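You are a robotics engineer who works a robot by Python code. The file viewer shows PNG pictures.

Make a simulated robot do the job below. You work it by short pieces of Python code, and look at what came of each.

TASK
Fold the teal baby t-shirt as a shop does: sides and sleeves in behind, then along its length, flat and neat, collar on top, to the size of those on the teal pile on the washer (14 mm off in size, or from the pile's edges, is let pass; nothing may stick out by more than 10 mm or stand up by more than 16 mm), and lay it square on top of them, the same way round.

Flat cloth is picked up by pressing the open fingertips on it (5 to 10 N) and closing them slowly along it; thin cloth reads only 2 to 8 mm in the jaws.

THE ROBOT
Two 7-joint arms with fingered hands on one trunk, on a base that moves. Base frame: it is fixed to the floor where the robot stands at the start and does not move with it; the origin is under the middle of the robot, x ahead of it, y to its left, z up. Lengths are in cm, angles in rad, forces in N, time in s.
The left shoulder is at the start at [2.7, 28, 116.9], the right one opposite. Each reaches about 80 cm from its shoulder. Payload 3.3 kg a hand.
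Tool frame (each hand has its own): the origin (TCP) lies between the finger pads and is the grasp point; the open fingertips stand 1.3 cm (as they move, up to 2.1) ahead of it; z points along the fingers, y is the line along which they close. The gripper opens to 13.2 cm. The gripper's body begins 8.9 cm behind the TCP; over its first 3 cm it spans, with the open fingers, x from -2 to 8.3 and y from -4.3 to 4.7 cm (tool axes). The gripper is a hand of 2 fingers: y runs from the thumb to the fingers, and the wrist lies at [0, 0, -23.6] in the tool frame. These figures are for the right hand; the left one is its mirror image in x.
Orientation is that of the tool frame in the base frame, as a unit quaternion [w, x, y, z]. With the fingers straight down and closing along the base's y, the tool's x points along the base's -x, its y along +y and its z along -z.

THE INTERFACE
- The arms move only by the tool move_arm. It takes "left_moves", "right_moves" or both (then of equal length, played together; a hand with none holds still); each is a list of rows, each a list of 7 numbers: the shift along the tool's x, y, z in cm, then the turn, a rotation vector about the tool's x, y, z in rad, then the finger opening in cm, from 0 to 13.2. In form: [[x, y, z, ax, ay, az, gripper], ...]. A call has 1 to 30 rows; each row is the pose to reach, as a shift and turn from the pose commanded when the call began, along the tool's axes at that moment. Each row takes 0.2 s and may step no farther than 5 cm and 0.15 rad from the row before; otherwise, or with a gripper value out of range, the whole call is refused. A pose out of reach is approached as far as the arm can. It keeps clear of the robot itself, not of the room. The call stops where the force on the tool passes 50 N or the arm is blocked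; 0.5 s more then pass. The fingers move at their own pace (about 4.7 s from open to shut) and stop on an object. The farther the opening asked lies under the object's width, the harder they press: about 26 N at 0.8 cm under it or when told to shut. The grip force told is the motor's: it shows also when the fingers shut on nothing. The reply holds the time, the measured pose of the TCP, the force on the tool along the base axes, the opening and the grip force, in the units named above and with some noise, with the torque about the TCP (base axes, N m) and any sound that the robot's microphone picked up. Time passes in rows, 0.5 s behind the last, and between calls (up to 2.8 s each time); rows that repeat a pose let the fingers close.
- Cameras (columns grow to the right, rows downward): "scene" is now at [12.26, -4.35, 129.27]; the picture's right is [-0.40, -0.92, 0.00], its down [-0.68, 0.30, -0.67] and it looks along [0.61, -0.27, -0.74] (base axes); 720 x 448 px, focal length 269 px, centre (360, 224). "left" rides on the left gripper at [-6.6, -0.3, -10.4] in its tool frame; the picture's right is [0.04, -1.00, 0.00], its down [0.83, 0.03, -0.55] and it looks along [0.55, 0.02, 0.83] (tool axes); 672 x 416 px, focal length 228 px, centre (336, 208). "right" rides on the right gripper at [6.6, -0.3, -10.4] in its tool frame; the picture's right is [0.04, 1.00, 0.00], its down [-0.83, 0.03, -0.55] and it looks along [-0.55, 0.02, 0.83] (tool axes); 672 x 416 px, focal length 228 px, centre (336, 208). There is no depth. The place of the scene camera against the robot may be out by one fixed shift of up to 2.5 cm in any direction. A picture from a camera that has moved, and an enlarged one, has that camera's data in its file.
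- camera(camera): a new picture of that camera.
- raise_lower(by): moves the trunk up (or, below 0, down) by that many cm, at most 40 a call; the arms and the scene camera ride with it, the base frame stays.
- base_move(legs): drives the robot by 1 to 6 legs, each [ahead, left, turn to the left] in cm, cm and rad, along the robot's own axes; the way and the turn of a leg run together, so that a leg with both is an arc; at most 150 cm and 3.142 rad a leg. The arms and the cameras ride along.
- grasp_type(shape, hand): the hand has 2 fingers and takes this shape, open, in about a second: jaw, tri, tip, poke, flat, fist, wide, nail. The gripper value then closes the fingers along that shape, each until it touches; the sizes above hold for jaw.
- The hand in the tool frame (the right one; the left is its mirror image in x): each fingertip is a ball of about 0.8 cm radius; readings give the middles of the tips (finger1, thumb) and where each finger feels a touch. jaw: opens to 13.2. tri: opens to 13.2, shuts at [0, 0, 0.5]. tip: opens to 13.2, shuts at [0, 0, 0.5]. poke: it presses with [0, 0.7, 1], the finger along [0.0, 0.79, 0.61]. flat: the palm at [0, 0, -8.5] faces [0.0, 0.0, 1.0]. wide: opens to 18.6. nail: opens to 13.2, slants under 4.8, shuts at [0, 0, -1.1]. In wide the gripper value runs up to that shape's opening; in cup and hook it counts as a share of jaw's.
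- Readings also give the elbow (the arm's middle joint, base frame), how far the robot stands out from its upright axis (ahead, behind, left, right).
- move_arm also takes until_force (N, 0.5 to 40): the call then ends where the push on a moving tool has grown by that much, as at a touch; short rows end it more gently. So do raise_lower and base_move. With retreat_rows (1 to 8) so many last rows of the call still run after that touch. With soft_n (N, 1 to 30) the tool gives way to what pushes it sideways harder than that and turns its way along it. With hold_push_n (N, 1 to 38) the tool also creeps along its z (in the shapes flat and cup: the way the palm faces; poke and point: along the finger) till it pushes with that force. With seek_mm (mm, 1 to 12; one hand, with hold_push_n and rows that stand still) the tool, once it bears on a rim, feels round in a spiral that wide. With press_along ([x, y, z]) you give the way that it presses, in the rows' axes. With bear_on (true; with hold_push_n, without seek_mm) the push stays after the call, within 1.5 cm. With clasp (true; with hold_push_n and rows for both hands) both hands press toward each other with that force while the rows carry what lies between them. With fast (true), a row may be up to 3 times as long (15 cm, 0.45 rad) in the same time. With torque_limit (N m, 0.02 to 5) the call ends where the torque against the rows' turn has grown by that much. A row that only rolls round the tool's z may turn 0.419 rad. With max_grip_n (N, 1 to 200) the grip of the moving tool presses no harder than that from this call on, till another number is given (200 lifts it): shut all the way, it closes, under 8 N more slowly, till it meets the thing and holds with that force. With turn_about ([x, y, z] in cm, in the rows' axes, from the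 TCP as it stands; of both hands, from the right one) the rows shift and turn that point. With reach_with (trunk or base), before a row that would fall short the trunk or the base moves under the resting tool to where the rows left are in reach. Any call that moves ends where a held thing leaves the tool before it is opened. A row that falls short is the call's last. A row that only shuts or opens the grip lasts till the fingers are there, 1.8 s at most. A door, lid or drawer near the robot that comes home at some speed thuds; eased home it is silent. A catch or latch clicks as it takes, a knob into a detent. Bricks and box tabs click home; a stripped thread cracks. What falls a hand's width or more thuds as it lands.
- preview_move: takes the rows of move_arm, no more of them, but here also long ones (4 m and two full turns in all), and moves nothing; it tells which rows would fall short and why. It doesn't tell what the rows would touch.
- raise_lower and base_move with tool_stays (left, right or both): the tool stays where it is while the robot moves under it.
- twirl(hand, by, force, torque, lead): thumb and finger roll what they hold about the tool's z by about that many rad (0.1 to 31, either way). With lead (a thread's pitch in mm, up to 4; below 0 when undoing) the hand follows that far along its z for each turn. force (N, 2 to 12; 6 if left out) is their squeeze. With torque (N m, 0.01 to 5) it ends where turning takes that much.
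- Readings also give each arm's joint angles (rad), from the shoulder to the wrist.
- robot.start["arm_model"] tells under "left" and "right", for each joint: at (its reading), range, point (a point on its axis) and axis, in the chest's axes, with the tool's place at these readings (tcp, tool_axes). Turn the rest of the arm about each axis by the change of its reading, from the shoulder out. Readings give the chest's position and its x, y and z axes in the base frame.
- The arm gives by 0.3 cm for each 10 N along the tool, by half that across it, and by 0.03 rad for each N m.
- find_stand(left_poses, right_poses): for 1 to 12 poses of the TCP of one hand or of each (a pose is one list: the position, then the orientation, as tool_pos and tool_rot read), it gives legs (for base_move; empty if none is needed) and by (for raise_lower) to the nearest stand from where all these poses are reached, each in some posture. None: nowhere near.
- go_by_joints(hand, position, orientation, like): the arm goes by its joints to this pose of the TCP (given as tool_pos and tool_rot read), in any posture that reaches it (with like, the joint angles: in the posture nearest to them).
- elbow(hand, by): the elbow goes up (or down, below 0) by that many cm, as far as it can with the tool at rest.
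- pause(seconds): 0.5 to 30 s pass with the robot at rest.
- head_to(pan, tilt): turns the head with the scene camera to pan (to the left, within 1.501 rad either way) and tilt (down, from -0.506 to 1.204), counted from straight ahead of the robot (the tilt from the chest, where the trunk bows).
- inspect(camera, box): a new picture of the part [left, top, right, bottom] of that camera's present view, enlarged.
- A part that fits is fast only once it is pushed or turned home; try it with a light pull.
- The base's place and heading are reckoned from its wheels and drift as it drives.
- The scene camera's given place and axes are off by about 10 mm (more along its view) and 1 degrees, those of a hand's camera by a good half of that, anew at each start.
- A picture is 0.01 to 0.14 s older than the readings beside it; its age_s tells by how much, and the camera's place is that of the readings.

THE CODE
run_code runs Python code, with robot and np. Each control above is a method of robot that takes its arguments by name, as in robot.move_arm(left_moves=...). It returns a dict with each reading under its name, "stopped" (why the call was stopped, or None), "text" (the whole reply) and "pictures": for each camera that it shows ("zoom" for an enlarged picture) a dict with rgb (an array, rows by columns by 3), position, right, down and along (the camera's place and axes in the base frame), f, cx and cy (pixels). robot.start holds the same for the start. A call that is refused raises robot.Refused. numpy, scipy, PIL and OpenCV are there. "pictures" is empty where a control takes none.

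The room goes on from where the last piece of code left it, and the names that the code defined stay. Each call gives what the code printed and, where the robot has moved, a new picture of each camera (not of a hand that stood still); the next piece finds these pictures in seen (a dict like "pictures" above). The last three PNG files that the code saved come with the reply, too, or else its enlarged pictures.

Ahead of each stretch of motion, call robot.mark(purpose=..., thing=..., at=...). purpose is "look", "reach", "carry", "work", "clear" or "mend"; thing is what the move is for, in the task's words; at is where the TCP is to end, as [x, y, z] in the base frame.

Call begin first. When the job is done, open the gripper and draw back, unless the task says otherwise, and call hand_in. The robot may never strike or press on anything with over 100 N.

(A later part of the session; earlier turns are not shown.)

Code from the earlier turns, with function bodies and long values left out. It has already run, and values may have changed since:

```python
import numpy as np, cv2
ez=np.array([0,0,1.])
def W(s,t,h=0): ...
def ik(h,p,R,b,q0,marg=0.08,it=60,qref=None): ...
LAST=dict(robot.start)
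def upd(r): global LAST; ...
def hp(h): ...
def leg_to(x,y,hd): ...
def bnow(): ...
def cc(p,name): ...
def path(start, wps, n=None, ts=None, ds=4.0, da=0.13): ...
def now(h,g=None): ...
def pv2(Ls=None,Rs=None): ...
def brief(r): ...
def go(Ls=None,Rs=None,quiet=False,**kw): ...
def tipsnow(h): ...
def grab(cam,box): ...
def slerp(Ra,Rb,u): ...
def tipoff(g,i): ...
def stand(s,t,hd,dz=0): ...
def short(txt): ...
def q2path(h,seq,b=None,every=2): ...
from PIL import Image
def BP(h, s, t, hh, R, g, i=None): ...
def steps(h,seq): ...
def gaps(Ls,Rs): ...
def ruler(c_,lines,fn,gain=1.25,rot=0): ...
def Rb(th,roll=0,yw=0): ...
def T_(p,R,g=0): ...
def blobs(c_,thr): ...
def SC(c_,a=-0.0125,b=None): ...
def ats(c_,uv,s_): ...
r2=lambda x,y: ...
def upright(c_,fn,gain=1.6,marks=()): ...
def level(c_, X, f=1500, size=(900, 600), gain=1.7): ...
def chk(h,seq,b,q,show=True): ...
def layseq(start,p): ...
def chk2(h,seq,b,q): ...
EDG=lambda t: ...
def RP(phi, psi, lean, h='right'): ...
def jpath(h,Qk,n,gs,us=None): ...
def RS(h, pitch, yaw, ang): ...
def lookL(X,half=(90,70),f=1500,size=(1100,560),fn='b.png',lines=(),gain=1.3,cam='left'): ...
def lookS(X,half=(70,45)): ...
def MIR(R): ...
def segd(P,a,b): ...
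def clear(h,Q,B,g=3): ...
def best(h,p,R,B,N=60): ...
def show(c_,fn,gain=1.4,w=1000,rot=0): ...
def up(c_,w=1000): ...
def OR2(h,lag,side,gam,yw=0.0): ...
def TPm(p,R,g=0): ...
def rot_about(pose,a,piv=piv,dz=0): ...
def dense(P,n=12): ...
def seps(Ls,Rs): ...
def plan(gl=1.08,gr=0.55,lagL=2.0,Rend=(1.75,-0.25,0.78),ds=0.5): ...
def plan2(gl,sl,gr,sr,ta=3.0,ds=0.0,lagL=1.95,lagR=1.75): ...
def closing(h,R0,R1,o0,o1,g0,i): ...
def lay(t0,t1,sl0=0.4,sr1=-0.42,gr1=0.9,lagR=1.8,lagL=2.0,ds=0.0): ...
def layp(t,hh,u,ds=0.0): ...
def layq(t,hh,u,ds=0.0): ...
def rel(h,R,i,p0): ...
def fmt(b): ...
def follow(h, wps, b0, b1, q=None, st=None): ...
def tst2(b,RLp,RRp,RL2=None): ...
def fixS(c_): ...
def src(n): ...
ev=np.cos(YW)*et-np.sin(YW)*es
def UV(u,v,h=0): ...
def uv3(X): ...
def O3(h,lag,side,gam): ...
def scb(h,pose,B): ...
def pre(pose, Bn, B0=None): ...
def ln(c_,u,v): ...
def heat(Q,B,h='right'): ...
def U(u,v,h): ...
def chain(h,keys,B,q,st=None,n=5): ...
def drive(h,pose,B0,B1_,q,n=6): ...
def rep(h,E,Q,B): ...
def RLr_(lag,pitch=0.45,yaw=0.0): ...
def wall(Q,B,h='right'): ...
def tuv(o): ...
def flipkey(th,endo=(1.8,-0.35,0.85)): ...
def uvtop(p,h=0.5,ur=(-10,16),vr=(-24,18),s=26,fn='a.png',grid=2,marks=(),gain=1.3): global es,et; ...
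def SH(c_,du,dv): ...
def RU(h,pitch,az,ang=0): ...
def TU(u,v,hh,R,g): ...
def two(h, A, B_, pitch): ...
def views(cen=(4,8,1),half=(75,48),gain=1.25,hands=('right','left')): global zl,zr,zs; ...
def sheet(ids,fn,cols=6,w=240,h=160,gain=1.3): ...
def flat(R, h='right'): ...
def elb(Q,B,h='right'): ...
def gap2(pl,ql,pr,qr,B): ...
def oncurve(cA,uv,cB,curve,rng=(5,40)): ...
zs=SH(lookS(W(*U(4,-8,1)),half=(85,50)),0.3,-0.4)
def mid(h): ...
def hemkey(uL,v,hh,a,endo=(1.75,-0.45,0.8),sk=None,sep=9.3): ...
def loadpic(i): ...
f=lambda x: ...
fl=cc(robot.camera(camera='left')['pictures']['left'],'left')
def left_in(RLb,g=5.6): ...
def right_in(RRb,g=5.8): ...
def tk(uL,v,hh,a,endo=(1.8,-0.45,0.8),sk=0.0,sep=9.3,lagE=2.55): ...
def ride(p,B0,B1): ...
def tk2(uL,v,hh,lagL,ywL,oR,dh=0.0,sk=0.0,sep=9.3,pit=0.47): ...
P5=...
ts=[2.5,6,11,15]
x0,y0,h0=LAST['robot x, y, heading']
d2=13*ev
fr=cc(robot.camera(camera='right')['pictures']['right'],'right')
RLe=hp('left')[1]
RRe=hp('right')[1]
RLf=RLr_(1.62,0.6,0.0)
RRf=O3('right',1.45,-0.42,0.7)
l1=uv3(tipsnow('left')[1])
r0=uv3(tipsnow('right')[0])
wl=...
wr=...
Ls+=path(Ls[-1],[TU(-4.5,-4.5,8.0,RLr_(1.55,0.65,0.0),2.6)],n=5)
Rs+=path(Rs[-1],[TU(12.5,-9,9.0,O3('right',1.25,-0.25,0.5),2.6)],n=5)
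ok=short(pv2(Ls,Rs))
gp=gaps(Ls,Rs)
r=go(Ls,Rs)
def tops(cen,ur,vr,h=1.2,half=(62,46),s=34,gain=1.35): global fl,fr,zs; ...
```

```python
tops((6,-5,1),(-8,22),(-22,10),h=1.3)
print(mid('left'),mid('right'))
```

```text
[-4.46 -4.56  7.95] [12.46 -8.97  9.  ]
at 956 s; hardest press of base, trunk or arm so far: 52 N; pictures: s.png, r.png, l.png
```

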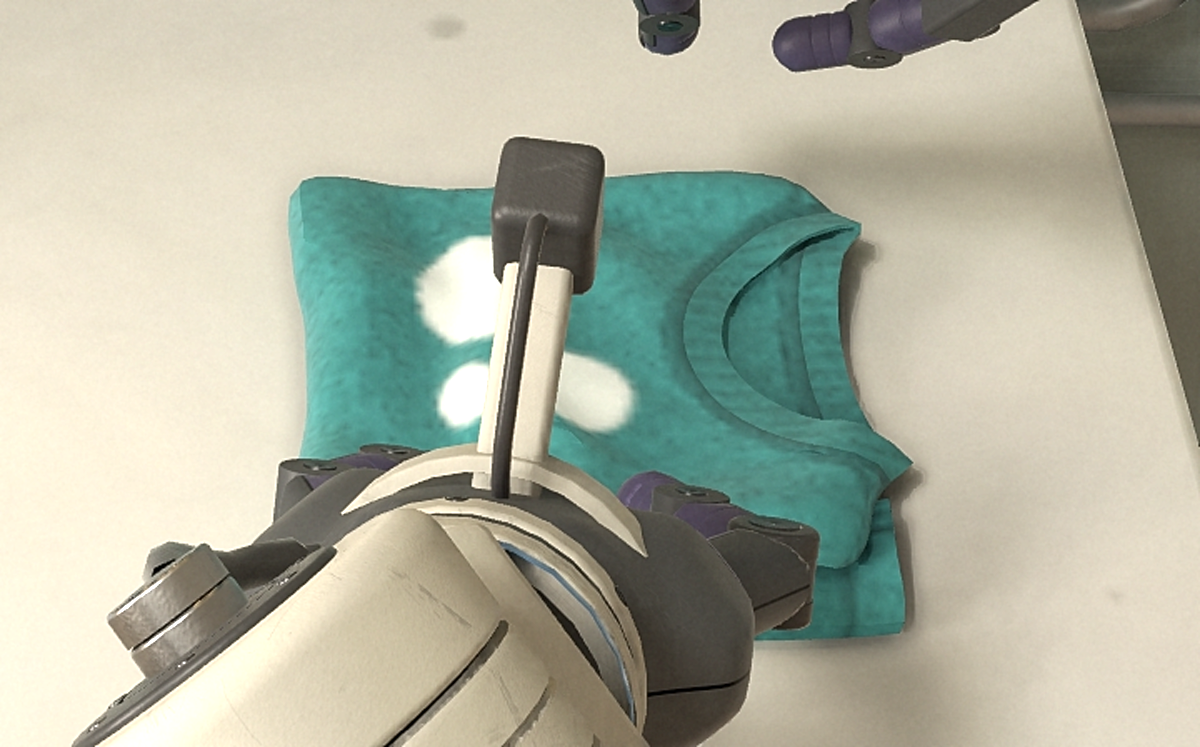

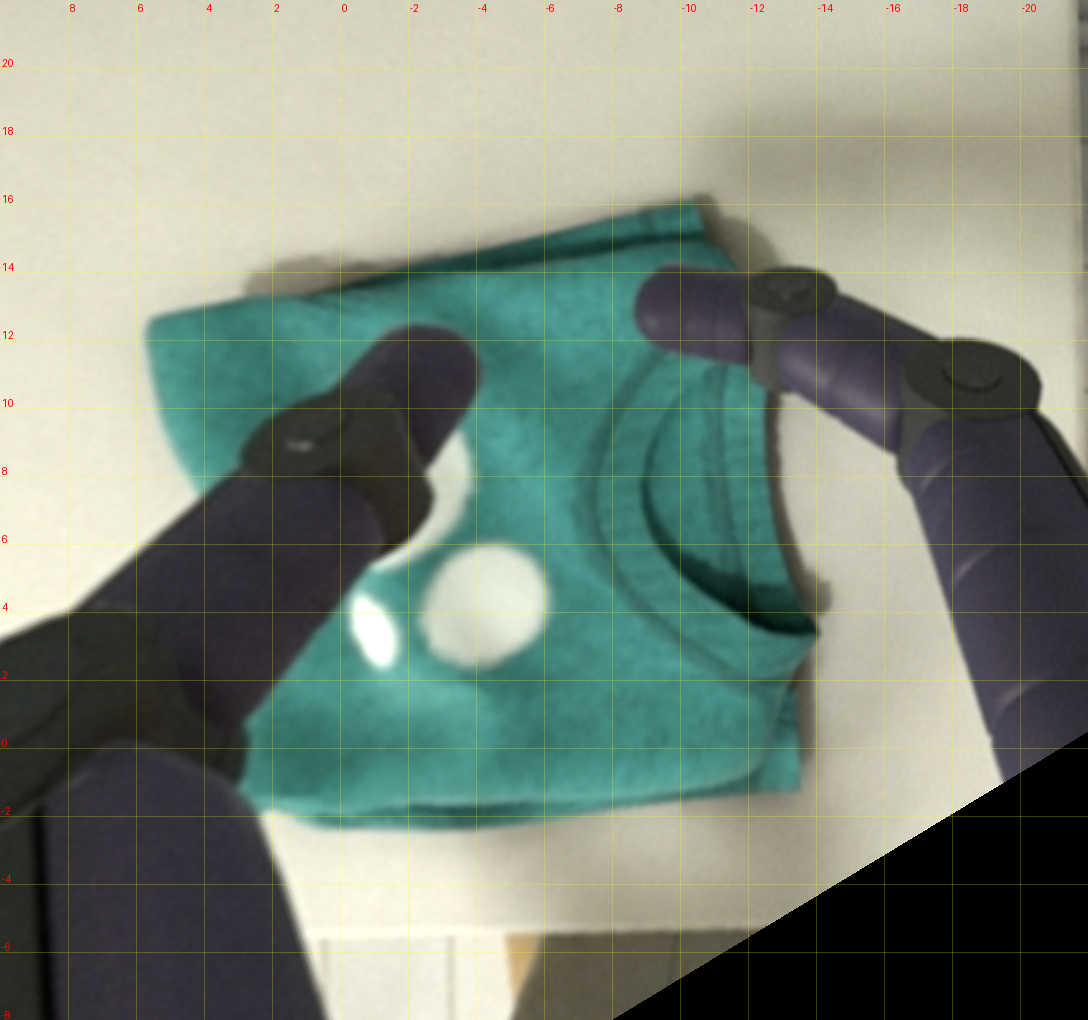

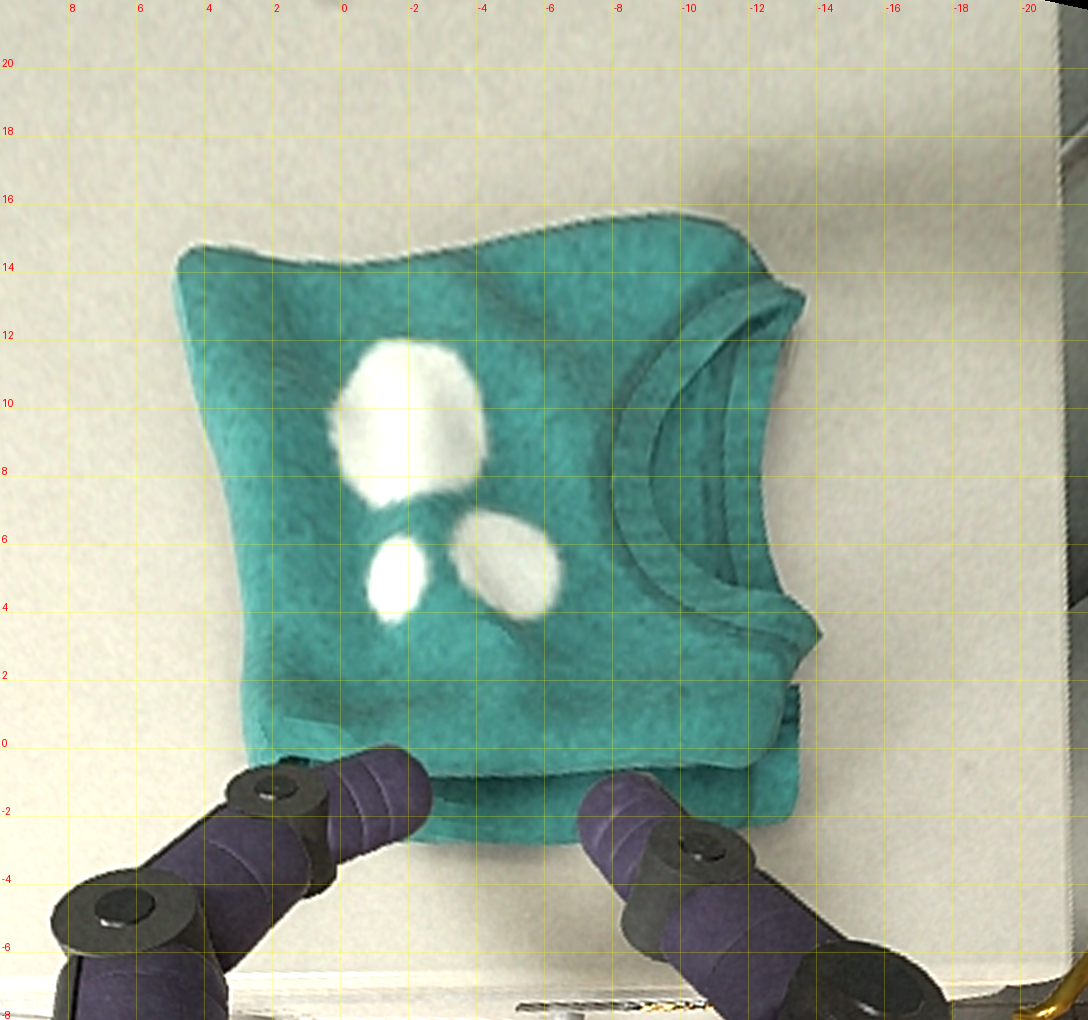

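```python
import re
import os
fs_=[f for f in os.listdir('pics') if f.endswith('.png') and f.split('_')[0].isdigit()]
idx={int(f.split('_')[0]):f for f in fs_};print(max(idx))
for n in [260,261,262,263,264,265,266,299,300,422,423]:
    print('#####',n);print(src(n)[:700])
ids=[i for i in sorted(idx) if 'zoom' in idx[i] and 900<i<1130];print(ids)
sheet(ids[:48],'a.png',cols=8,w=190,h=150)
```

```text
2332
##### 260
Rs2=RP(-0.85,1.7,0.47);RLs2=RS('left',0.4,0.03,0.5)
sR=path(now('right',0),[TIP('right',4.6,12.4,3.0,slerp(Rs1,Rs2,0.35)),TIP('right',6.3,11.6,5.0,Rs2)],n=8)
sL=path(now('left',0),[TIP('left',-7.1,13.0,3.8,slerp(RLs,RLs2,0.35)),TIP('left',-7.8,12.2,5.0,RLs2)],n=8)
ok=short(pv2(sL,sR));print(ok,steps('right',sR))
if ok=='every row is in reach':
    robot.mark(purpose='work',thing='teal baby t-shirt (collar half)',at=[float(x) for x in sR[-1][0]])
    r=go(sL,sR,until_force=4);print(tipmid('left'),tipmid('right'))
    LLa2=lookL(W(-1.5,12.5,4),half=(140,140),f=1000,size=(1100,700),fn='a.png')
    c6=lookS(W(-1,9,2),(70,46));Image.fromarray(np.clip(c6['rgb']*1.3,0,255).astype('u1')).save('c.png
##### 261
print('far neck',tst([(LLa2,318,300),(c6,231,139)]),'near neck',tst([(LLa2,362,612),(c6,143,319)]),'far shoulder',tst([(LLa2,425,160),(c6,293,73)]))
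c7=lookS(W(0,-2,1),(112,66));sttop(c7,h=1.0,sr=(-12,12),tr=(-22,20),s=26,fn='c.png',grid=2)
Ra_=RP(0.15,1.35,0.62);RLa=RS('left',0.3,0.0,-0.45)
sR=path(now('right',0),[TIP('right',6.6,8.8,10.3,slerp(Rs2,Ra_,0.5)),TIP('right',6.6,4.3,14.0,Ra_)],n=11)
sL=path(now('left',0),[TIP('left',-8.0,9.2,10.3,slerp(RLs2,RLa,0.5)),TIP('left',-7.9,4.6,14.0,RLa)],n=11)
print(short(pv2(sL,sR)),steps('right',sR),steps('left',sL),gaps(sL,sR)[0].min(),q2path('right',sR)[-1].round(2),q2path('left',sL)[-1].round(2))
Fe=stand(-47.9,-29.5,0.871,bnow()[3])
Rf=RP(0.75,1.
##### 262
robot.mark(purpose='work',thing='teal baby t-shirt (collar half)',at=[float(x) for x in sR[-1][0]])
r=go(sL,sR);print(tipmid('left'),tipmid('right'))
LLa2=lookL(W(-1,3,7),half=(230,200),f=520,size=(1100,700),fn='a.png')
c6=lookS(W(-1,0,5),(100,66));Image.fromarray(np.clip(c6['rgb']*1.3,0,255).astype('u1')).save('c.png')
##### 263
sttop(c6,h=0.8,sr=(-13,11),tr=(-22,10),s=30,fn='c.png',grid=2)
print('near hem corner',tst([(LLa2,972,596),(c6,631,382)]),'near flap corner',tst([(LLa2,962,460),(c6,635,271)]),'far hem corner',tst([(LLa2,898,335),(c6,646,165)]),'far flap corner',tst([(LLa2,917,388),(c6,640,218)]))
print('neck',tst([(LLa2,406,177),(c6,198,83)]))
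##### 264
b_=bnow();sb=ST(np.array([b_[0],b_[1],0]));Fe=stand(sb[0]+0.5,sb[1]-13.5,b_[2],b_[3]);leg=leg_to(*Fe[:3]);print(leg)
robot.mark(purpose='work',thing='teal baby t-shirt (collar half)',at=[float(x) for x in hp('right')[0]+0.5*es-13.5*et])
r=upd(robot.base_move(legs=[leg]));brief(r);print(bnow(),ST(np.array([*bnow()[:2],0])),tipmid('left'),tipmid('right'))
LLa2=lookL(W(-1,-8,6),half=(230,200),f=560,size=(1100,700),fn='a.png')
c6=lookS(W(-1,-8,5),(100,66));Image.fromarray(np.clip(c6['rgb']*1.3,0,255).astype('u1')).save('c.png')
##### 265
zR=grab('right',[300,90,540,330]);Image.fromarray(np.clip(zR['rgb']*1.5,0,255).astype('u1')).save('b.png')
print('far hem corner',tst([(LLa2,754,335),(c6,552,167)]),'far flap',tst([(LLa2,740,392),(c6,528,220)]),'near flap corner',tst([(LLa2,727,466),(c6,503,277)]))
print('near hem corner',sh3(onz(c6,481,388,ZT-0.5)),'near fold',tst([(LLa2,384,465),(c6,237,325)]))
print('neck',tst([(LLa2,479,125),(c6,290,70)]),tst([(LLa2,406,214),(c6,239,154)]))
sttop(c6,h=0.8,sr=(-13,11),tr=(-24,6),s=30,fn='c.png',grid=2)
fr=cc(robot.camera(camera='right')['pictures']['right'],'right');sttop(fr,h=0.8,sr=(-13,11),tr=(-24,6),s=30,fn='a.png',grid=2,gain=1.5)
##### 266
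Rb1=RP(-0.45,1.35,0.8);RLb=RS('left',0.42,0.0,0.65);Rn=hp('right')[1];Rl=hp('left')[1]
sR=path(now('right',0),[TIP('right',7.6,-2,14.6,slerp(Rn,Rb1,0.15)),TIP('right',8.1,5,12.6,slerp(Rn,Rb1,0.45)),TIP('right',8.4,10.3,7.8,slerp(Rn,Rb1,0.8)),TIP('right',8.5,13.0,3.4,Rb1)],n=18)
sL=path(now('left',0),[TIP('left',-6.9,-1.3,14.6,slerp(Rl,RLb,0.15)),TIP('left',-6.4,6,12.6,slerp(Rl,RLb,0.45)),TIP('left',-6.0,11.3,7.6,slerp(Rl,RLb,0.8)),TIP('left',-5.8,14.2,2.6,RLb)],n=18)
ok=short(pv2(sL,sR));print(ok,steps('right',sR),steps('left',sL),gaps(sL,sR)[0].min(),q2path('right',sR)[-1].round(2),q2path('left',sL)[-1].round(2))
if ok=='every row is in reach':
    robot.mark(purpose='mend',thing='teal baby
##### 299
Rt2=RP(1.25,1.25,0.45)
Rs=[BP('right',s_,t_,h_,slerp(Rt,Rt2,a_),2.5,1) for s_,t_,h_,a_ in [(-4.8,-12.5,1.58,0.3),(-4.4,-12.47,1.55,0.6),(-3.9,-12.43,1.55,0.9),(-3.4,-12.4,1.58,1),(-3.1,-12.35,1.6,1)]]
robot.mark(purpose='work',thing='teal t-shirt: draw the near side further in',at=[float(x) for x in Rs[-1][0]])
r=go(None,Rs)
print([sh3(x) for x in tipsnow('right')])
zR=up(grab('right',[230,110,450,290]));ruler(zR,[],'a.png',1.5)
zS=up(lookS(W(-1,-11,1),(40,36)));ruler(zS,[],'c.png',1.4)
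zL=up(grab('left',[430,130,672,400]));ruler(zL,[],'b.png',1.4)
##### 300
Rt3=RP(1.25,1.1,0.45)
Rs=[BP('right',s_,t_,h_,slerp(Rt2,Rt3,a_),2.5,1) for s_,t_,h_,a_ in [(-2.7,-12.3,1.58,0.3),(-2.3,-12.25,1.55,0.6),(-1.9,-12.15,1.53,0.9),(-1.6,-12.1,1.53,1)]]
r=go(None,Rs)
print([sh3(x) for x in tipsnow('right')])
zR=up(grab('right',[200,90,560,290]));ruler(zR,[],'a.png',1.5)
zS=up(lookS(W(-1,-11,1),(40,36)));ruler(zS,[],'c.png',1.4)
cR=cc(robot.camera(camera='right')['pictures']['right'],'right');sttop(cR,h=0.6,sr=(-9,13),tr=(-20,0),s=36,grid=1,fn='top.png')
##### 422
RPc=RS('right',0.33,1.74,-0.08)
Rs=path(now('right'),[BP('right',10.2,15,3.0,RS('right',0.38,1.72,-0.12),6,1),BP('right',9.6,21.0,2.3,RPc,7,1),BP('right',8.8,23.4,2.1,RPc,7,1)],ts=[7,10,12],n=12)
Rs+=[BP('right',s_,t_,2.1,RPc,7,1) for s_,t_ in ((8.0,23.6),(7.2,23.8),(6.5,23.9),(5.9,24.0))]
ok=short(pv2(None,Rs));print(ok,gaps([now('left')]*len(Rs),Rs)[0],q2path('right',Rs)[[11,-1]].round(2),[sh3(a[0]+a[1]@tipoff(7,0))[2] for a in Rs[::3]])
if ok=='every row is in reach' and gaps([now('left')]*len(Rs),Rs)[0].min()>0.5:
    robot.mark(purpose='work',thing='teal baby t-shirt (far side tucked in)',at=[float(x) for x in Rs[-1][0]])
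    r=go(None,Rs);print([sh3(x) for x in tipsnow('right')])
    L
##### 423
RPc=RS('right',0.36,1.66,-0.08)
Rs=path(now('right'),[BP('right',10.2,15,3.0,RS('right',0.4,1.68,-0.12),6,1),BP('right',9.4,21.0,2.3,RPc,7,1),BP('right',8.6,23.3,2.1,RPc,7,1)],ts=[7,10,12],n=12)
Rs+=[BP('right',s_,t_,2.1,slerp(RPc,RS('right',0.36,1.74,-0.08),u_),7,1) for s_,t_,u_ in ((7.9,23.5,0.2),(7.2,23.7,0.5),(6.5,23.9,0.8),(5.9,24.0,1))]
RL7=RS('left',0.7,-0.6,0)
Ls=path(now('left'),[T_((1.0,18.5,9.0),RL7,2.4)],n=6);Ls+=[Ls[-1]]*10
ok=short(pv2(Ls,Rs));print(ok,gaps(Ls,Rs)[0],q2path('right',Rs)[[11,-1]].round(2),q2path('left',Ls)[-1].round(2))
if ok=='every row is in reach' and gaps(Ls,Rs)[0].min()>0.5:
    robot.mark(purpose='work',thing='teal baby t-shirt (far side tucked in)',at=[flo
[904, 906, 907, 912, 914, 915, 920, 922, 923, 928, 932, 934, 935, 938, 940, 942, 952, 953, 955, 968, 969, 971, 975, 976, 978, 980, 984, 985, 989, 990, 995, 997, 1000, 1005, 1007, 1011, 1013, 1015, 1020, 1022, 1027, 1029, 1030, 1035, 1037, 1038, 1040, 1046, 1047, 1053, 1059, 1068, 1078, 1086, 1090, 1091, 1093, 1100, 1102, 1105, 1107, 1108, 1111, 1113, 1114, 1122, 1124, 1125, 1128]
at 956 s; hardest press of base, trunk or arm so far: 52 N; pictures: a.png
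```

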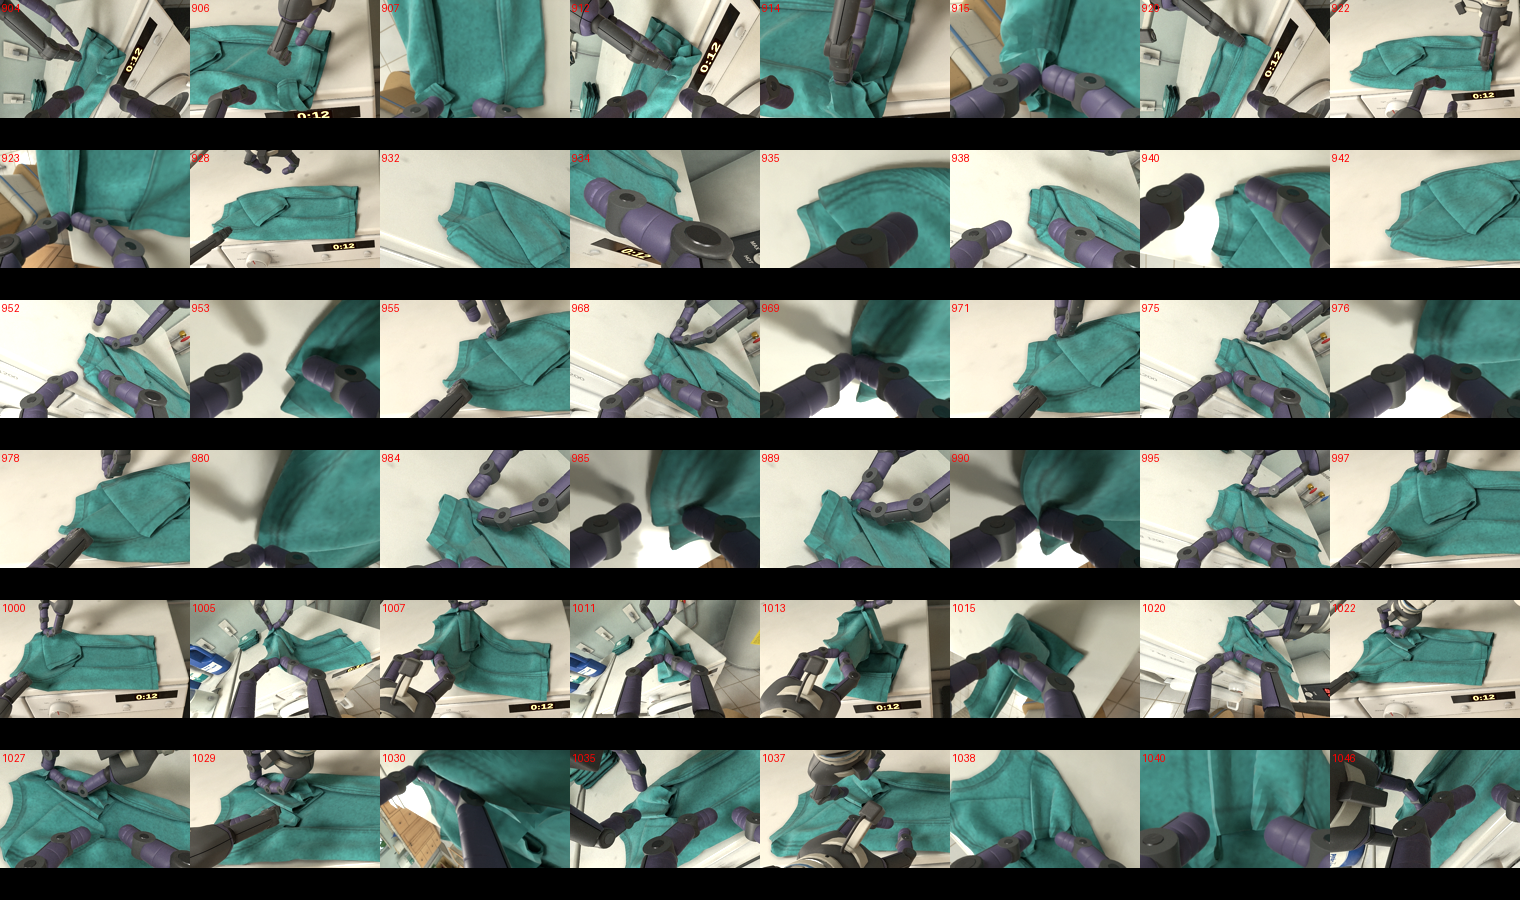

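```python
zl=up(grab('left',[200,60,520,290]),1280);ruler(zl,[],'l.png',1.3)
zr=up(grab('right',[130,60,480,330]),1280);ruler(zr,[],'r.png',1.4)
Image.fromarray(fr['rgb']).save('a.png')
print(uv3(fl['position']),uv3(fr['position']),uv3(zs['position']))
```

```text
[-9.21 -4.11 19.83] [ 12.86 -12.61  20.32] [-38.7   -6.54  46.65]
at 956 s; hardest press of base, trunk or arm so far: 52 N; pictures: l.png, r.png, a.png
```

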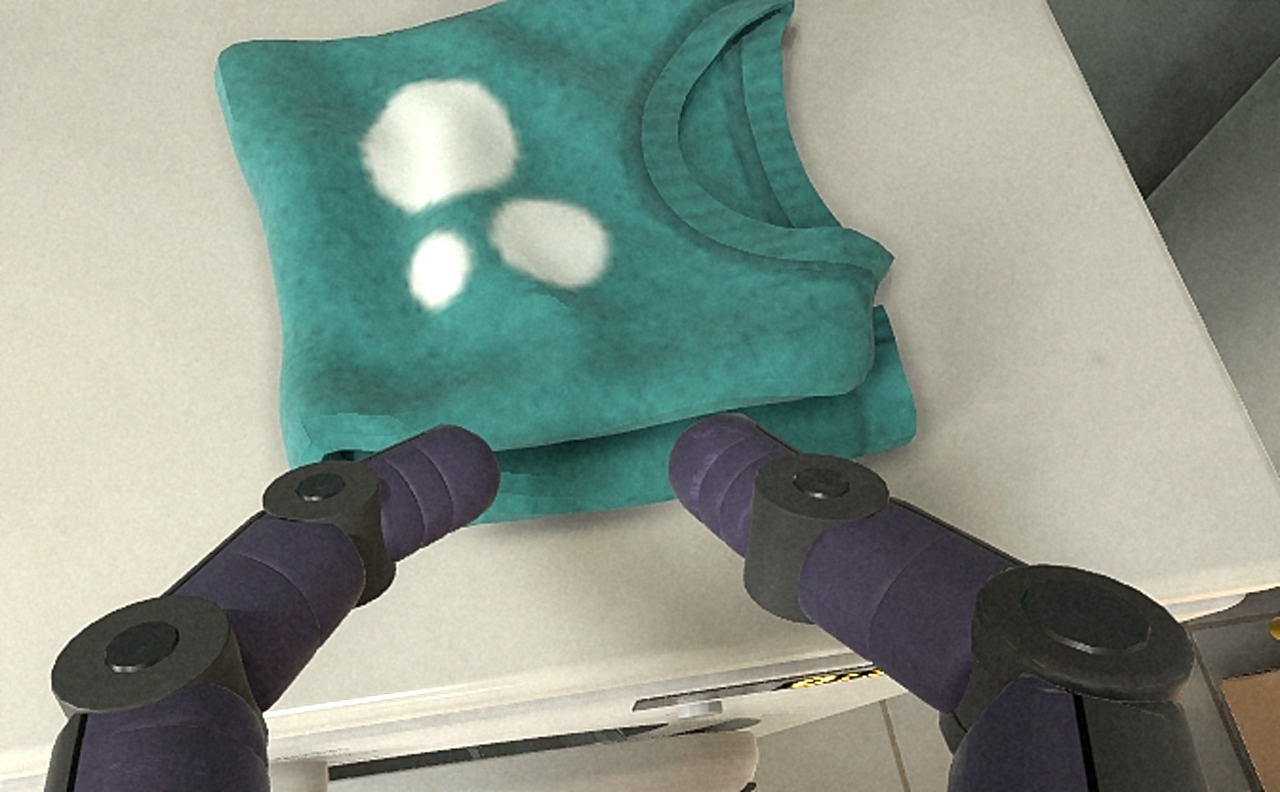

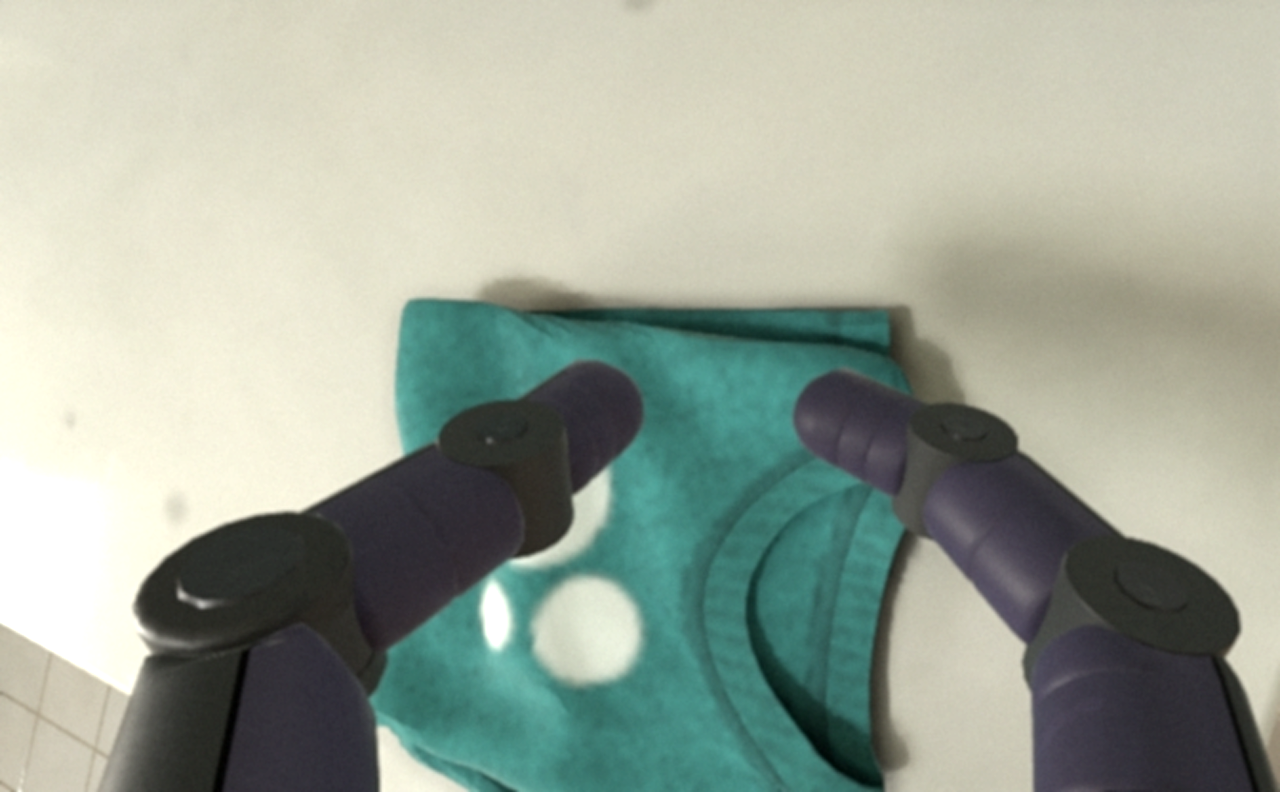

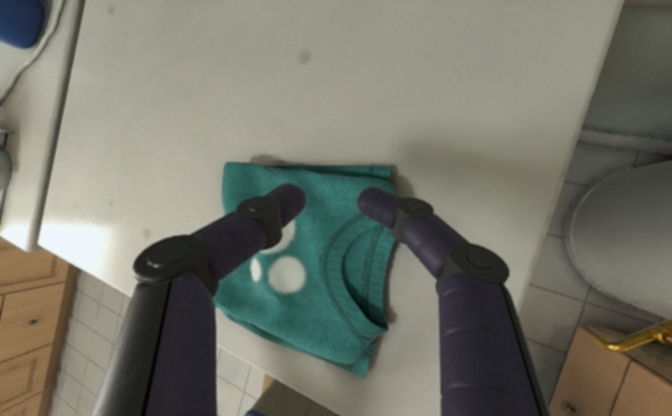

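```python
print(list(robot.start.keys()));print(robot.start['text'][:2500]);print(LAST['left_fingertips'],LAST['right_fingertips'])
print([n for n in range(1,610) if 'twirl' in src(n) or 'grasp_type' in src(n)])
f_=robot.camera(camera='scene')['pictures']['scene'];Image.fromarray(f_['rgb']).save('a.png')
z=up(grab('scene',[330,90,480,190]),1200);Image.fromarray(np.clip(z['rgb']*1.4,0,255).astype('u1')).save('b.png')
```

```text
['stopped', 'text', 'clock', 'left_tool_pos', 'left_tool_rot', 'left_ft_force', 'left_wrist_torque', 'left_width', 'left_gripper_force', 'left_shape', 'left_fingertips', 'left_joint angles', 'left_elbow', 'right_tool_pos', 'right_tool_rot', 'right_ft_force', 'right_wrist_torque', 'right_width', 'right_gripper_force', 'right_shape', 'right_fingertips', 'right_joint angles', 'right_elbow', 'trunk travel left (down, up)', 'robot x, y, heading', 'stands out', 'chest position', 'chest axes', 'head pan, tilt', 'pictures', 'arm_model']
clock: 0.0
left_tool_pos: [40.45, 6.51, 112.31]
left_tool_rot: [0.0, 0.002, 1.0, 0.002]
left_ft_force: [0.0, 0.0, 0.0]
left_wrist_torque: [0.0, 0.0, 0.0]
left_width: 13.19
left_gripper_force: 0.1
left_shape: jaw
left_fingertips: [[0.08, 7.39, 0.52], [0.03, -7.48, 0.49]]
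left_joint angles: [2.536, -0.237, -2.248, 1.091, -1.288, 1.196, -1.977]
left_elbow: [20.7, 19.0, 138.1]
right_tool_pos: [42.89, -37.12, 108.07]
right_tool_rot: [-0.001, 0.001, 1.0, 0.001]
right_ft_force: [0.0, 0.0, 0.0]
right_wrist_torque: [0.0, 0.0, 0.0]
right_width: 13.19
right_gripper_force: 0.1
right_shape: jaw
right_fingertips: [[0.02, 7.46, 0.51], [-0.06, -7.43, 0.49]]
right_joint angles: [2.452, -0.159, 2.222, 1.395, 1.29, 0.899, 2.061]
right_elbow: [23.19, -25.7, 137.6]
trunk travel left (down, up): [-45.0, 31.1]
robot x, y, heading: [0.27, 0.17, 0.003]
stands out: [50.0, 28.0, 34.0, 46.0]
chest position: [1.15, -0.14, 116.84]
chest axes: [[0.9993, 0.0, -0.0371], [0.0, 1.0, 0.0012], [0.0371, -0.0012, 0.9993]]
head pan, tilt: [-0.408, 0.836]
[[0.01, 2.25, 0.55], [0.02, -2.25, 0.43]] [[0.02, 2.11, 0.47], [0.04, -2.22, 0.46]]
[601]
at 956 s; hardest press of base, trunk or arm so far: 52 N; pictures: a.png, b.png
```

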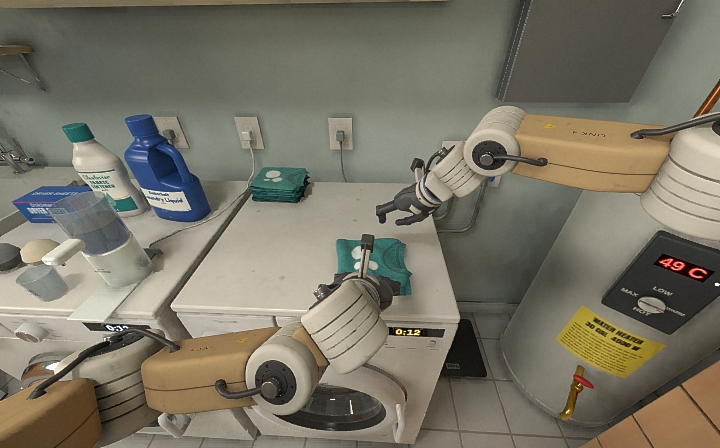

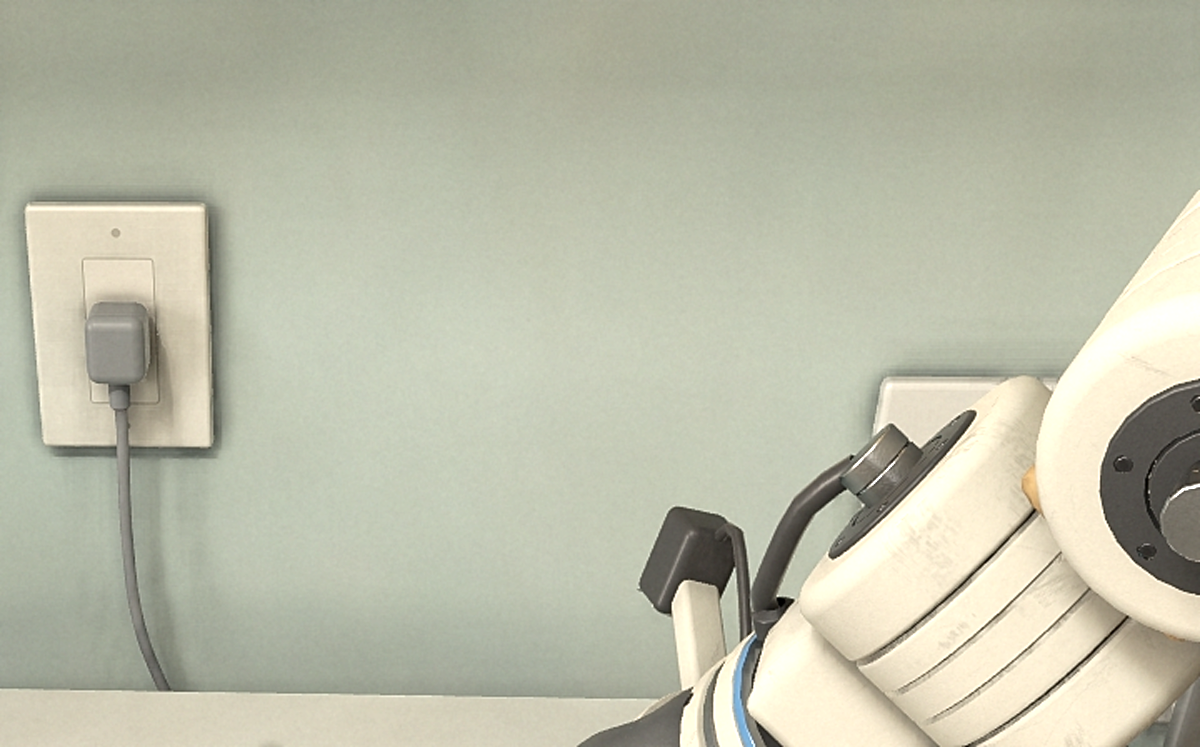

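```python
z=up(grab('scene',[238,158,322,210]),1200);Image.fromarray(np.clip(z['rgb']*1.6,0,255).astype('u1')).save('b.png')
```

```text
at 956 s; hardest press of base, trunk or arm so far: 52 N; pictures: b.png
```

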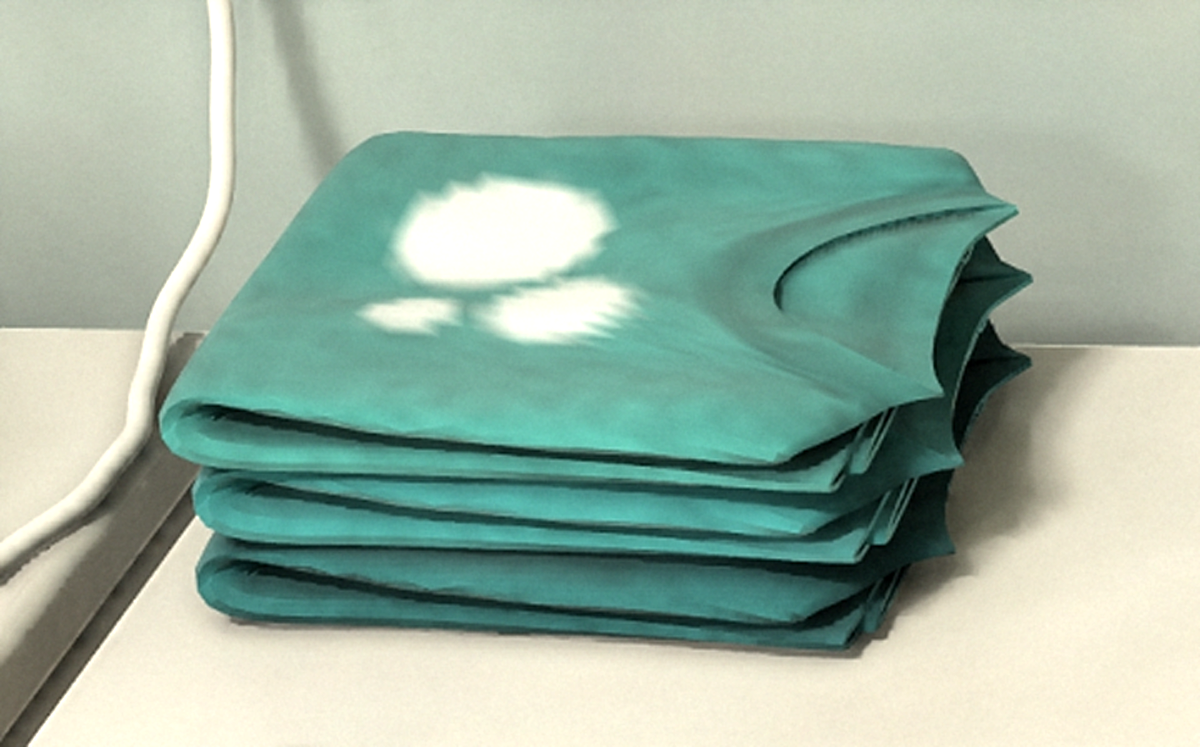

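```python
B=bnow();dz=B[3];print(B)
def Tr(p,a=-0.15,c0=(1.9,-13.5),c1=(2.5,-24.6)):
    d=np.array(p[:2])-c0;return np.r_[np.array(c1)+np.array([[np.cos(a),-np.sin(a)],[np.sin(a),np.cos(a)]])@d,p[2:]]
A0=np.array([8.9,-6.4,1.5]);B0_=np.array([8.3,0.6,1.55])
PL0=two('left',A0,B0_,0.62);PL1=two('left',Tr(A0),Tr(B0_),0.62);print(PL0[2],Tr(A0),Tr(B0_))
RR0=O3('right',0.25,-0.1,0.75)
for b_ in [(-50.5,-21,0.26),(-51,-22.6,0.25),(-50,-20,0.24),(-51.5,-19,0.2),(-52,-17,0.16)]:
    BB=stand(*b_,dz);rd=ride(PL0,B,BB);print(b_,'left rides to',uv3(rd[0]),'want',uv3(PL1[0]))
    for h,p in (('left',PL1),('right',BP('right',*U(2.0,-24.3,-1.5),RR0,3.0)),('right',BP('right',*U(6.5,-24.0,0.3),RR0,0.3)),('right',BP('right',*U(2.0,-24.3,-1.5),O3('right',0.25,-0.1,0.5),3.0))):
        q,e,P=ik(h,p[0],p[1],BB,np.array(LAST[h+'_joint angles']),marg=0.02);x=best(h,p[0],p[1],BB,N=30)
        print('   ',h,q.round(2),np.round(e,2),wall(q,BB) if h=='right' else '',None if x is None else (x[0],x[1]))
```

```text
(-3.6, -32.62, 0.303, 0.2599999999999909)
5.375845144891823 [ 10.48240829 -18.62579227   1.5       ] [ 10.93521257 -11.61473185   1.55      ]
(-50.5, -21, 0.26) left rides to [  7.05 -15.08   1.83] want [ 10.29 -15.1    1.83]
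    left [ 0.87 -0.28 -0.95  0.92  0.32 -0.96  2.15] 0.01  (np.float64(4.5), array([ 1.02, -0.17, -1.19,  0.94, -0.04, -1.01,  2.71]))
    right [ 0.87  0.73 -1.7   1.57  0.55 -0.02 -2.33] 0.0 [4.7] (np.float64(-0.3), array([ 0.28,  0.49, -0.56,  1.59, -0.25,  0.04, -2.86]))
    right [ 0.92  0.66 -1.64  1.38  0.46  0.06 -2.25] 0.03 [6.6] (np.float64(0.2), array([ 0.38, -0.05,  0.33,  1.26, -1.01, -0.25,  2.82]))
    right [ 0.95  0.76 -1.62  1.43  0.26  0.3  -2.25] 0.0 [4.1] (np.float64(0.4), array([ 0.46,  0.51, -0.48,  1.38, -0.65,  0.22, -2.86]))
(-51, -22.6, 0.25) left rides to [  6.43 -17.23   1.83] want [ 10.29 -15.1    1.83]
    left [ 0.85 -0.24 -0.91  0.96  0.31 -0.96  2.12] 0.01  (np.float64(5.5), array([ 1.  , -0.13, -1.15,  0.98, -0.02, -1.01,  2.65]))
    right [ 0.88  0.67 -1.69  1.52  0.53 -0.04 -2.33] 0.0 [4.4] (np.float64(-0.3), array([ 0.44,  0.56, -0.86,  1.55, -0.02,  0.04, -2.72]))
    right [ 0.93  0.59 -1.63  1.33  0.43  0.06 -2.24] 0.02 [6.4] (np.float64(0.2), array([ 0.46,  0.37, -0.54,  1.34, -0.34,  0.08, -2.9 ]))
    right [ 0.96  0.69 -1.61  1.38  0.24  0.3  -2.25] 0.0 [3.9] (np.float64(0.4), array([ 0.5 ,  0.46, -0.52,  1.33, -0.64,  0.2 , -2.87]))
(-50, -20, 0.24) left rides to [  7.65 -15.31   1.83] want [ 10.29 -15.1    1.83]
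    left [ 0.86 -0.26 -0.99  0.96  0.34 -1.    2.17] 0.01  (np.float64(4.9), array([ 1.03, -0.16, -1.22,  0.99, -0.05, -1.05,  2.76]))
    right [ 0.87  0.74 -1.69  1.57  0.54 -0.   -2.34] 0.0 [4.9] (np.float64(-0.3), array([ 0.25, -0.16,  0.48,  1.45, -1.17, -0.34,  2.81]))
    right [ 0.92  0.66 -1.63  1.39  0.45  0.08 -2.25] 0.03 [6.9] (np.float64(0.2), array([ 0.41,  0.41, -0.49,  1.39, -0.39,  0.09, -2.9 ]))
    right [ 0.95  0.76 -1.62  1.43  0.25  0.32 -2.25] 0.0 [4.5] (np.float64(0.4), array([ 0.91,  0.76, -1.53,  1.43,  0.19,  0.33, -2.29]))
(-51.5, -19, 0.2) left rides to [  6.21 -16.56   1.83] want [ 10.29 -15.1    1.83]
    left [ 0.89 -0.27 -0.97  0.88  0.33 -0.97  2.19] 0.02  (np.float64(4.6), array([ 1.03, -0.17, -1.19,  0.91, -0.02, -1.02,  2.73]))
    right [ 0.89  0.69 -1.66  1.47  0.47  0.07 -2.3 ] 0.0 [6.4] (np.float64(-0.3), array([ 0.31, -0.06,  0.33,  1.35, -1.08, -0.25,  2.84]))
    right [ 0.94  0.6  -1.6   1.26  0.39  0.17 -2.22] 0.01 [8.8] (np.float64(0.2), array([ 1.05,  0.58, -1.84,  1.23,  0.54,  0.12, -2.09]))
    right [ 0.98  0.69 -1.59  1.3   0.2   0.41 -2.24] 0.0 [6.5] (np.float64(0.4), array([ 0.56,  0.07,  0.36,  0.96, -1.35, -0.27,  2.82]))
(-52, -17, 0.16) left rides to [  5.76 -16.88   1.83] want [ 10.29 -15.1    1.83]
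    left [ 0.92 -0.29 -0.99  0.83  0.34 -0.98  2.24] 0.03  (np.float64(4.2), array([ 1.05, -0.19, -1.2 ,  0.87, -0.01, -1.03,  2.75]))
    right [ 0.91  0.67 -1.64  1.41  0.42  0.14 -2.28] 0.03 [8.] (np.float64(-0.3), array([ 0.37, -0.04,  0.33,  1.25, -1.12, -0.24,  2.83]))
    right [ 0.95  0.56 -1.58  1.18  0.35  0.25 -2.21] 0.01 [10.7] (np.float64(0.2), array([ 0.58,  0.38, -0.58,  1.16, -0.46,  0.23, -2.9 ]))
    right [ 0.99  0.65 -1.57  1.2   0.15  0.5  -2.24] 0.0 [8.5] (np.float64(0.4), array([ 0.85,  0.63, -1.22,  1.2 , -0.17,  0.5 , -2.48]))
at 956 s; hardest press of base, trunk or arm so far: 52 N; pictures: none, as the robot has not moved
```

```python
B1=stand(-50,-19.5,0.23,dz)
PLpre=pre(PL1,B1);print(uv3(PLpre[0]),uv3(PL0[0]))
hi=lambda P,d:(P[0]+d*ez,P[1],P[2])
Ls=path(now('left'),[hi(PL0,3.0),hi(PL0,1.0),hi(PL0,0.15)],n=10,ts=[6,8.5,10])
PRw=BP('right',*U(-0.5,-29.5,5.0),RR0,3.4);PRpre=pre(PRw,B1);print(uv3(PRpre[0]))
Rs=path(now('right'),[TU(10,-17,9,slerp(hp('right')[1],PRpre[1],0.4),3.0),PRpre],n=10)
ok=short(pv2(Ls,Rs));gp,dt=gaps(Ls,Rs);print(ok,gp,dt,steps('left',Ls),steps('right',Rs),q2path('left',Ls)[:,1].min(),wall(q2path('right',Rs),B).min())
assert ok=='every row is in reach' and gp.min()>1.5
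robot.mark(purpose='reach',thing='teal baby t-shirt (to slide its hem over the edge)',at=[float(x) for x in Ls[-1][0]])
r=go(Ls,Rs);print([uv3(t) for t in tipsnow('left')],[uv3(t) for t in tipsnow('right')]);views(cen=(5,-7,1),half=(70,50),gain=1.4)
```

```text
[10.74 -2.44  1.83] [ 8.18 -2.94  1.83]
[  0.44 -17.38   7.42]
every row is in reach [10.3  9.1  8.5  8.   7.6  7.6  7.7  7.5  7.5  7.5] {'left': array([6.6, 6.1, 5.5, 4.9, 4.3, 3.6, 2.8, 2. , 1.3, 0.8]), 'right': array([7.2, 7. , 6.7, 6.5, 6.3, 5.9, 5.5, 4.7, 3.9, 3.1])} (np.float64(3.59), np.float64(0.031)) (np.float64(2.8), np.float64(0.105)) -0.23480965613501015 8.799999999999997
t=958.7 stopped=None
L st=[ 8.42 -2.24] h=2.03 F=[1.2, 0.8, -0.6] w=5.28 g=0.1 q=[0.89, -0.22, -1.19, 1.08, 0.41, -1.19, 2.34] tips=[[0.02, 3.5, 0.49], [-0.03, -3.61, 0.42]]
R st=[  1.91 -17.41] h=7.40 F=[-0.6, -0.3, 0.3] w=3.33 g=0.1 q=[0.93, 1.03, -1.63, 1.92, 0.43, -0.06, -2.34] tips=[[-0.07, 2.5, 0.53], [-0.01, -2.52, 0.48]]
left joints allow a turn about the tool's z of: [3.491, 0.0]
right joints allow a turn about the tool's z of: [5.411, -0.698]
hardest press of base, trunk or arm so far: 52 N
stops so far: 3
[array([8.29, 0.58, 1.76]), array([ 8.86, -6.51,  1.78])] [array([  0.99, -17.66,   4.91]), array([  0.43, -16.53,   9.77])]
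at 959 s; hardest press of base, trunk or arm so far: 52 N; pictures: scene, right, left, s.png, r.png, l.png
```

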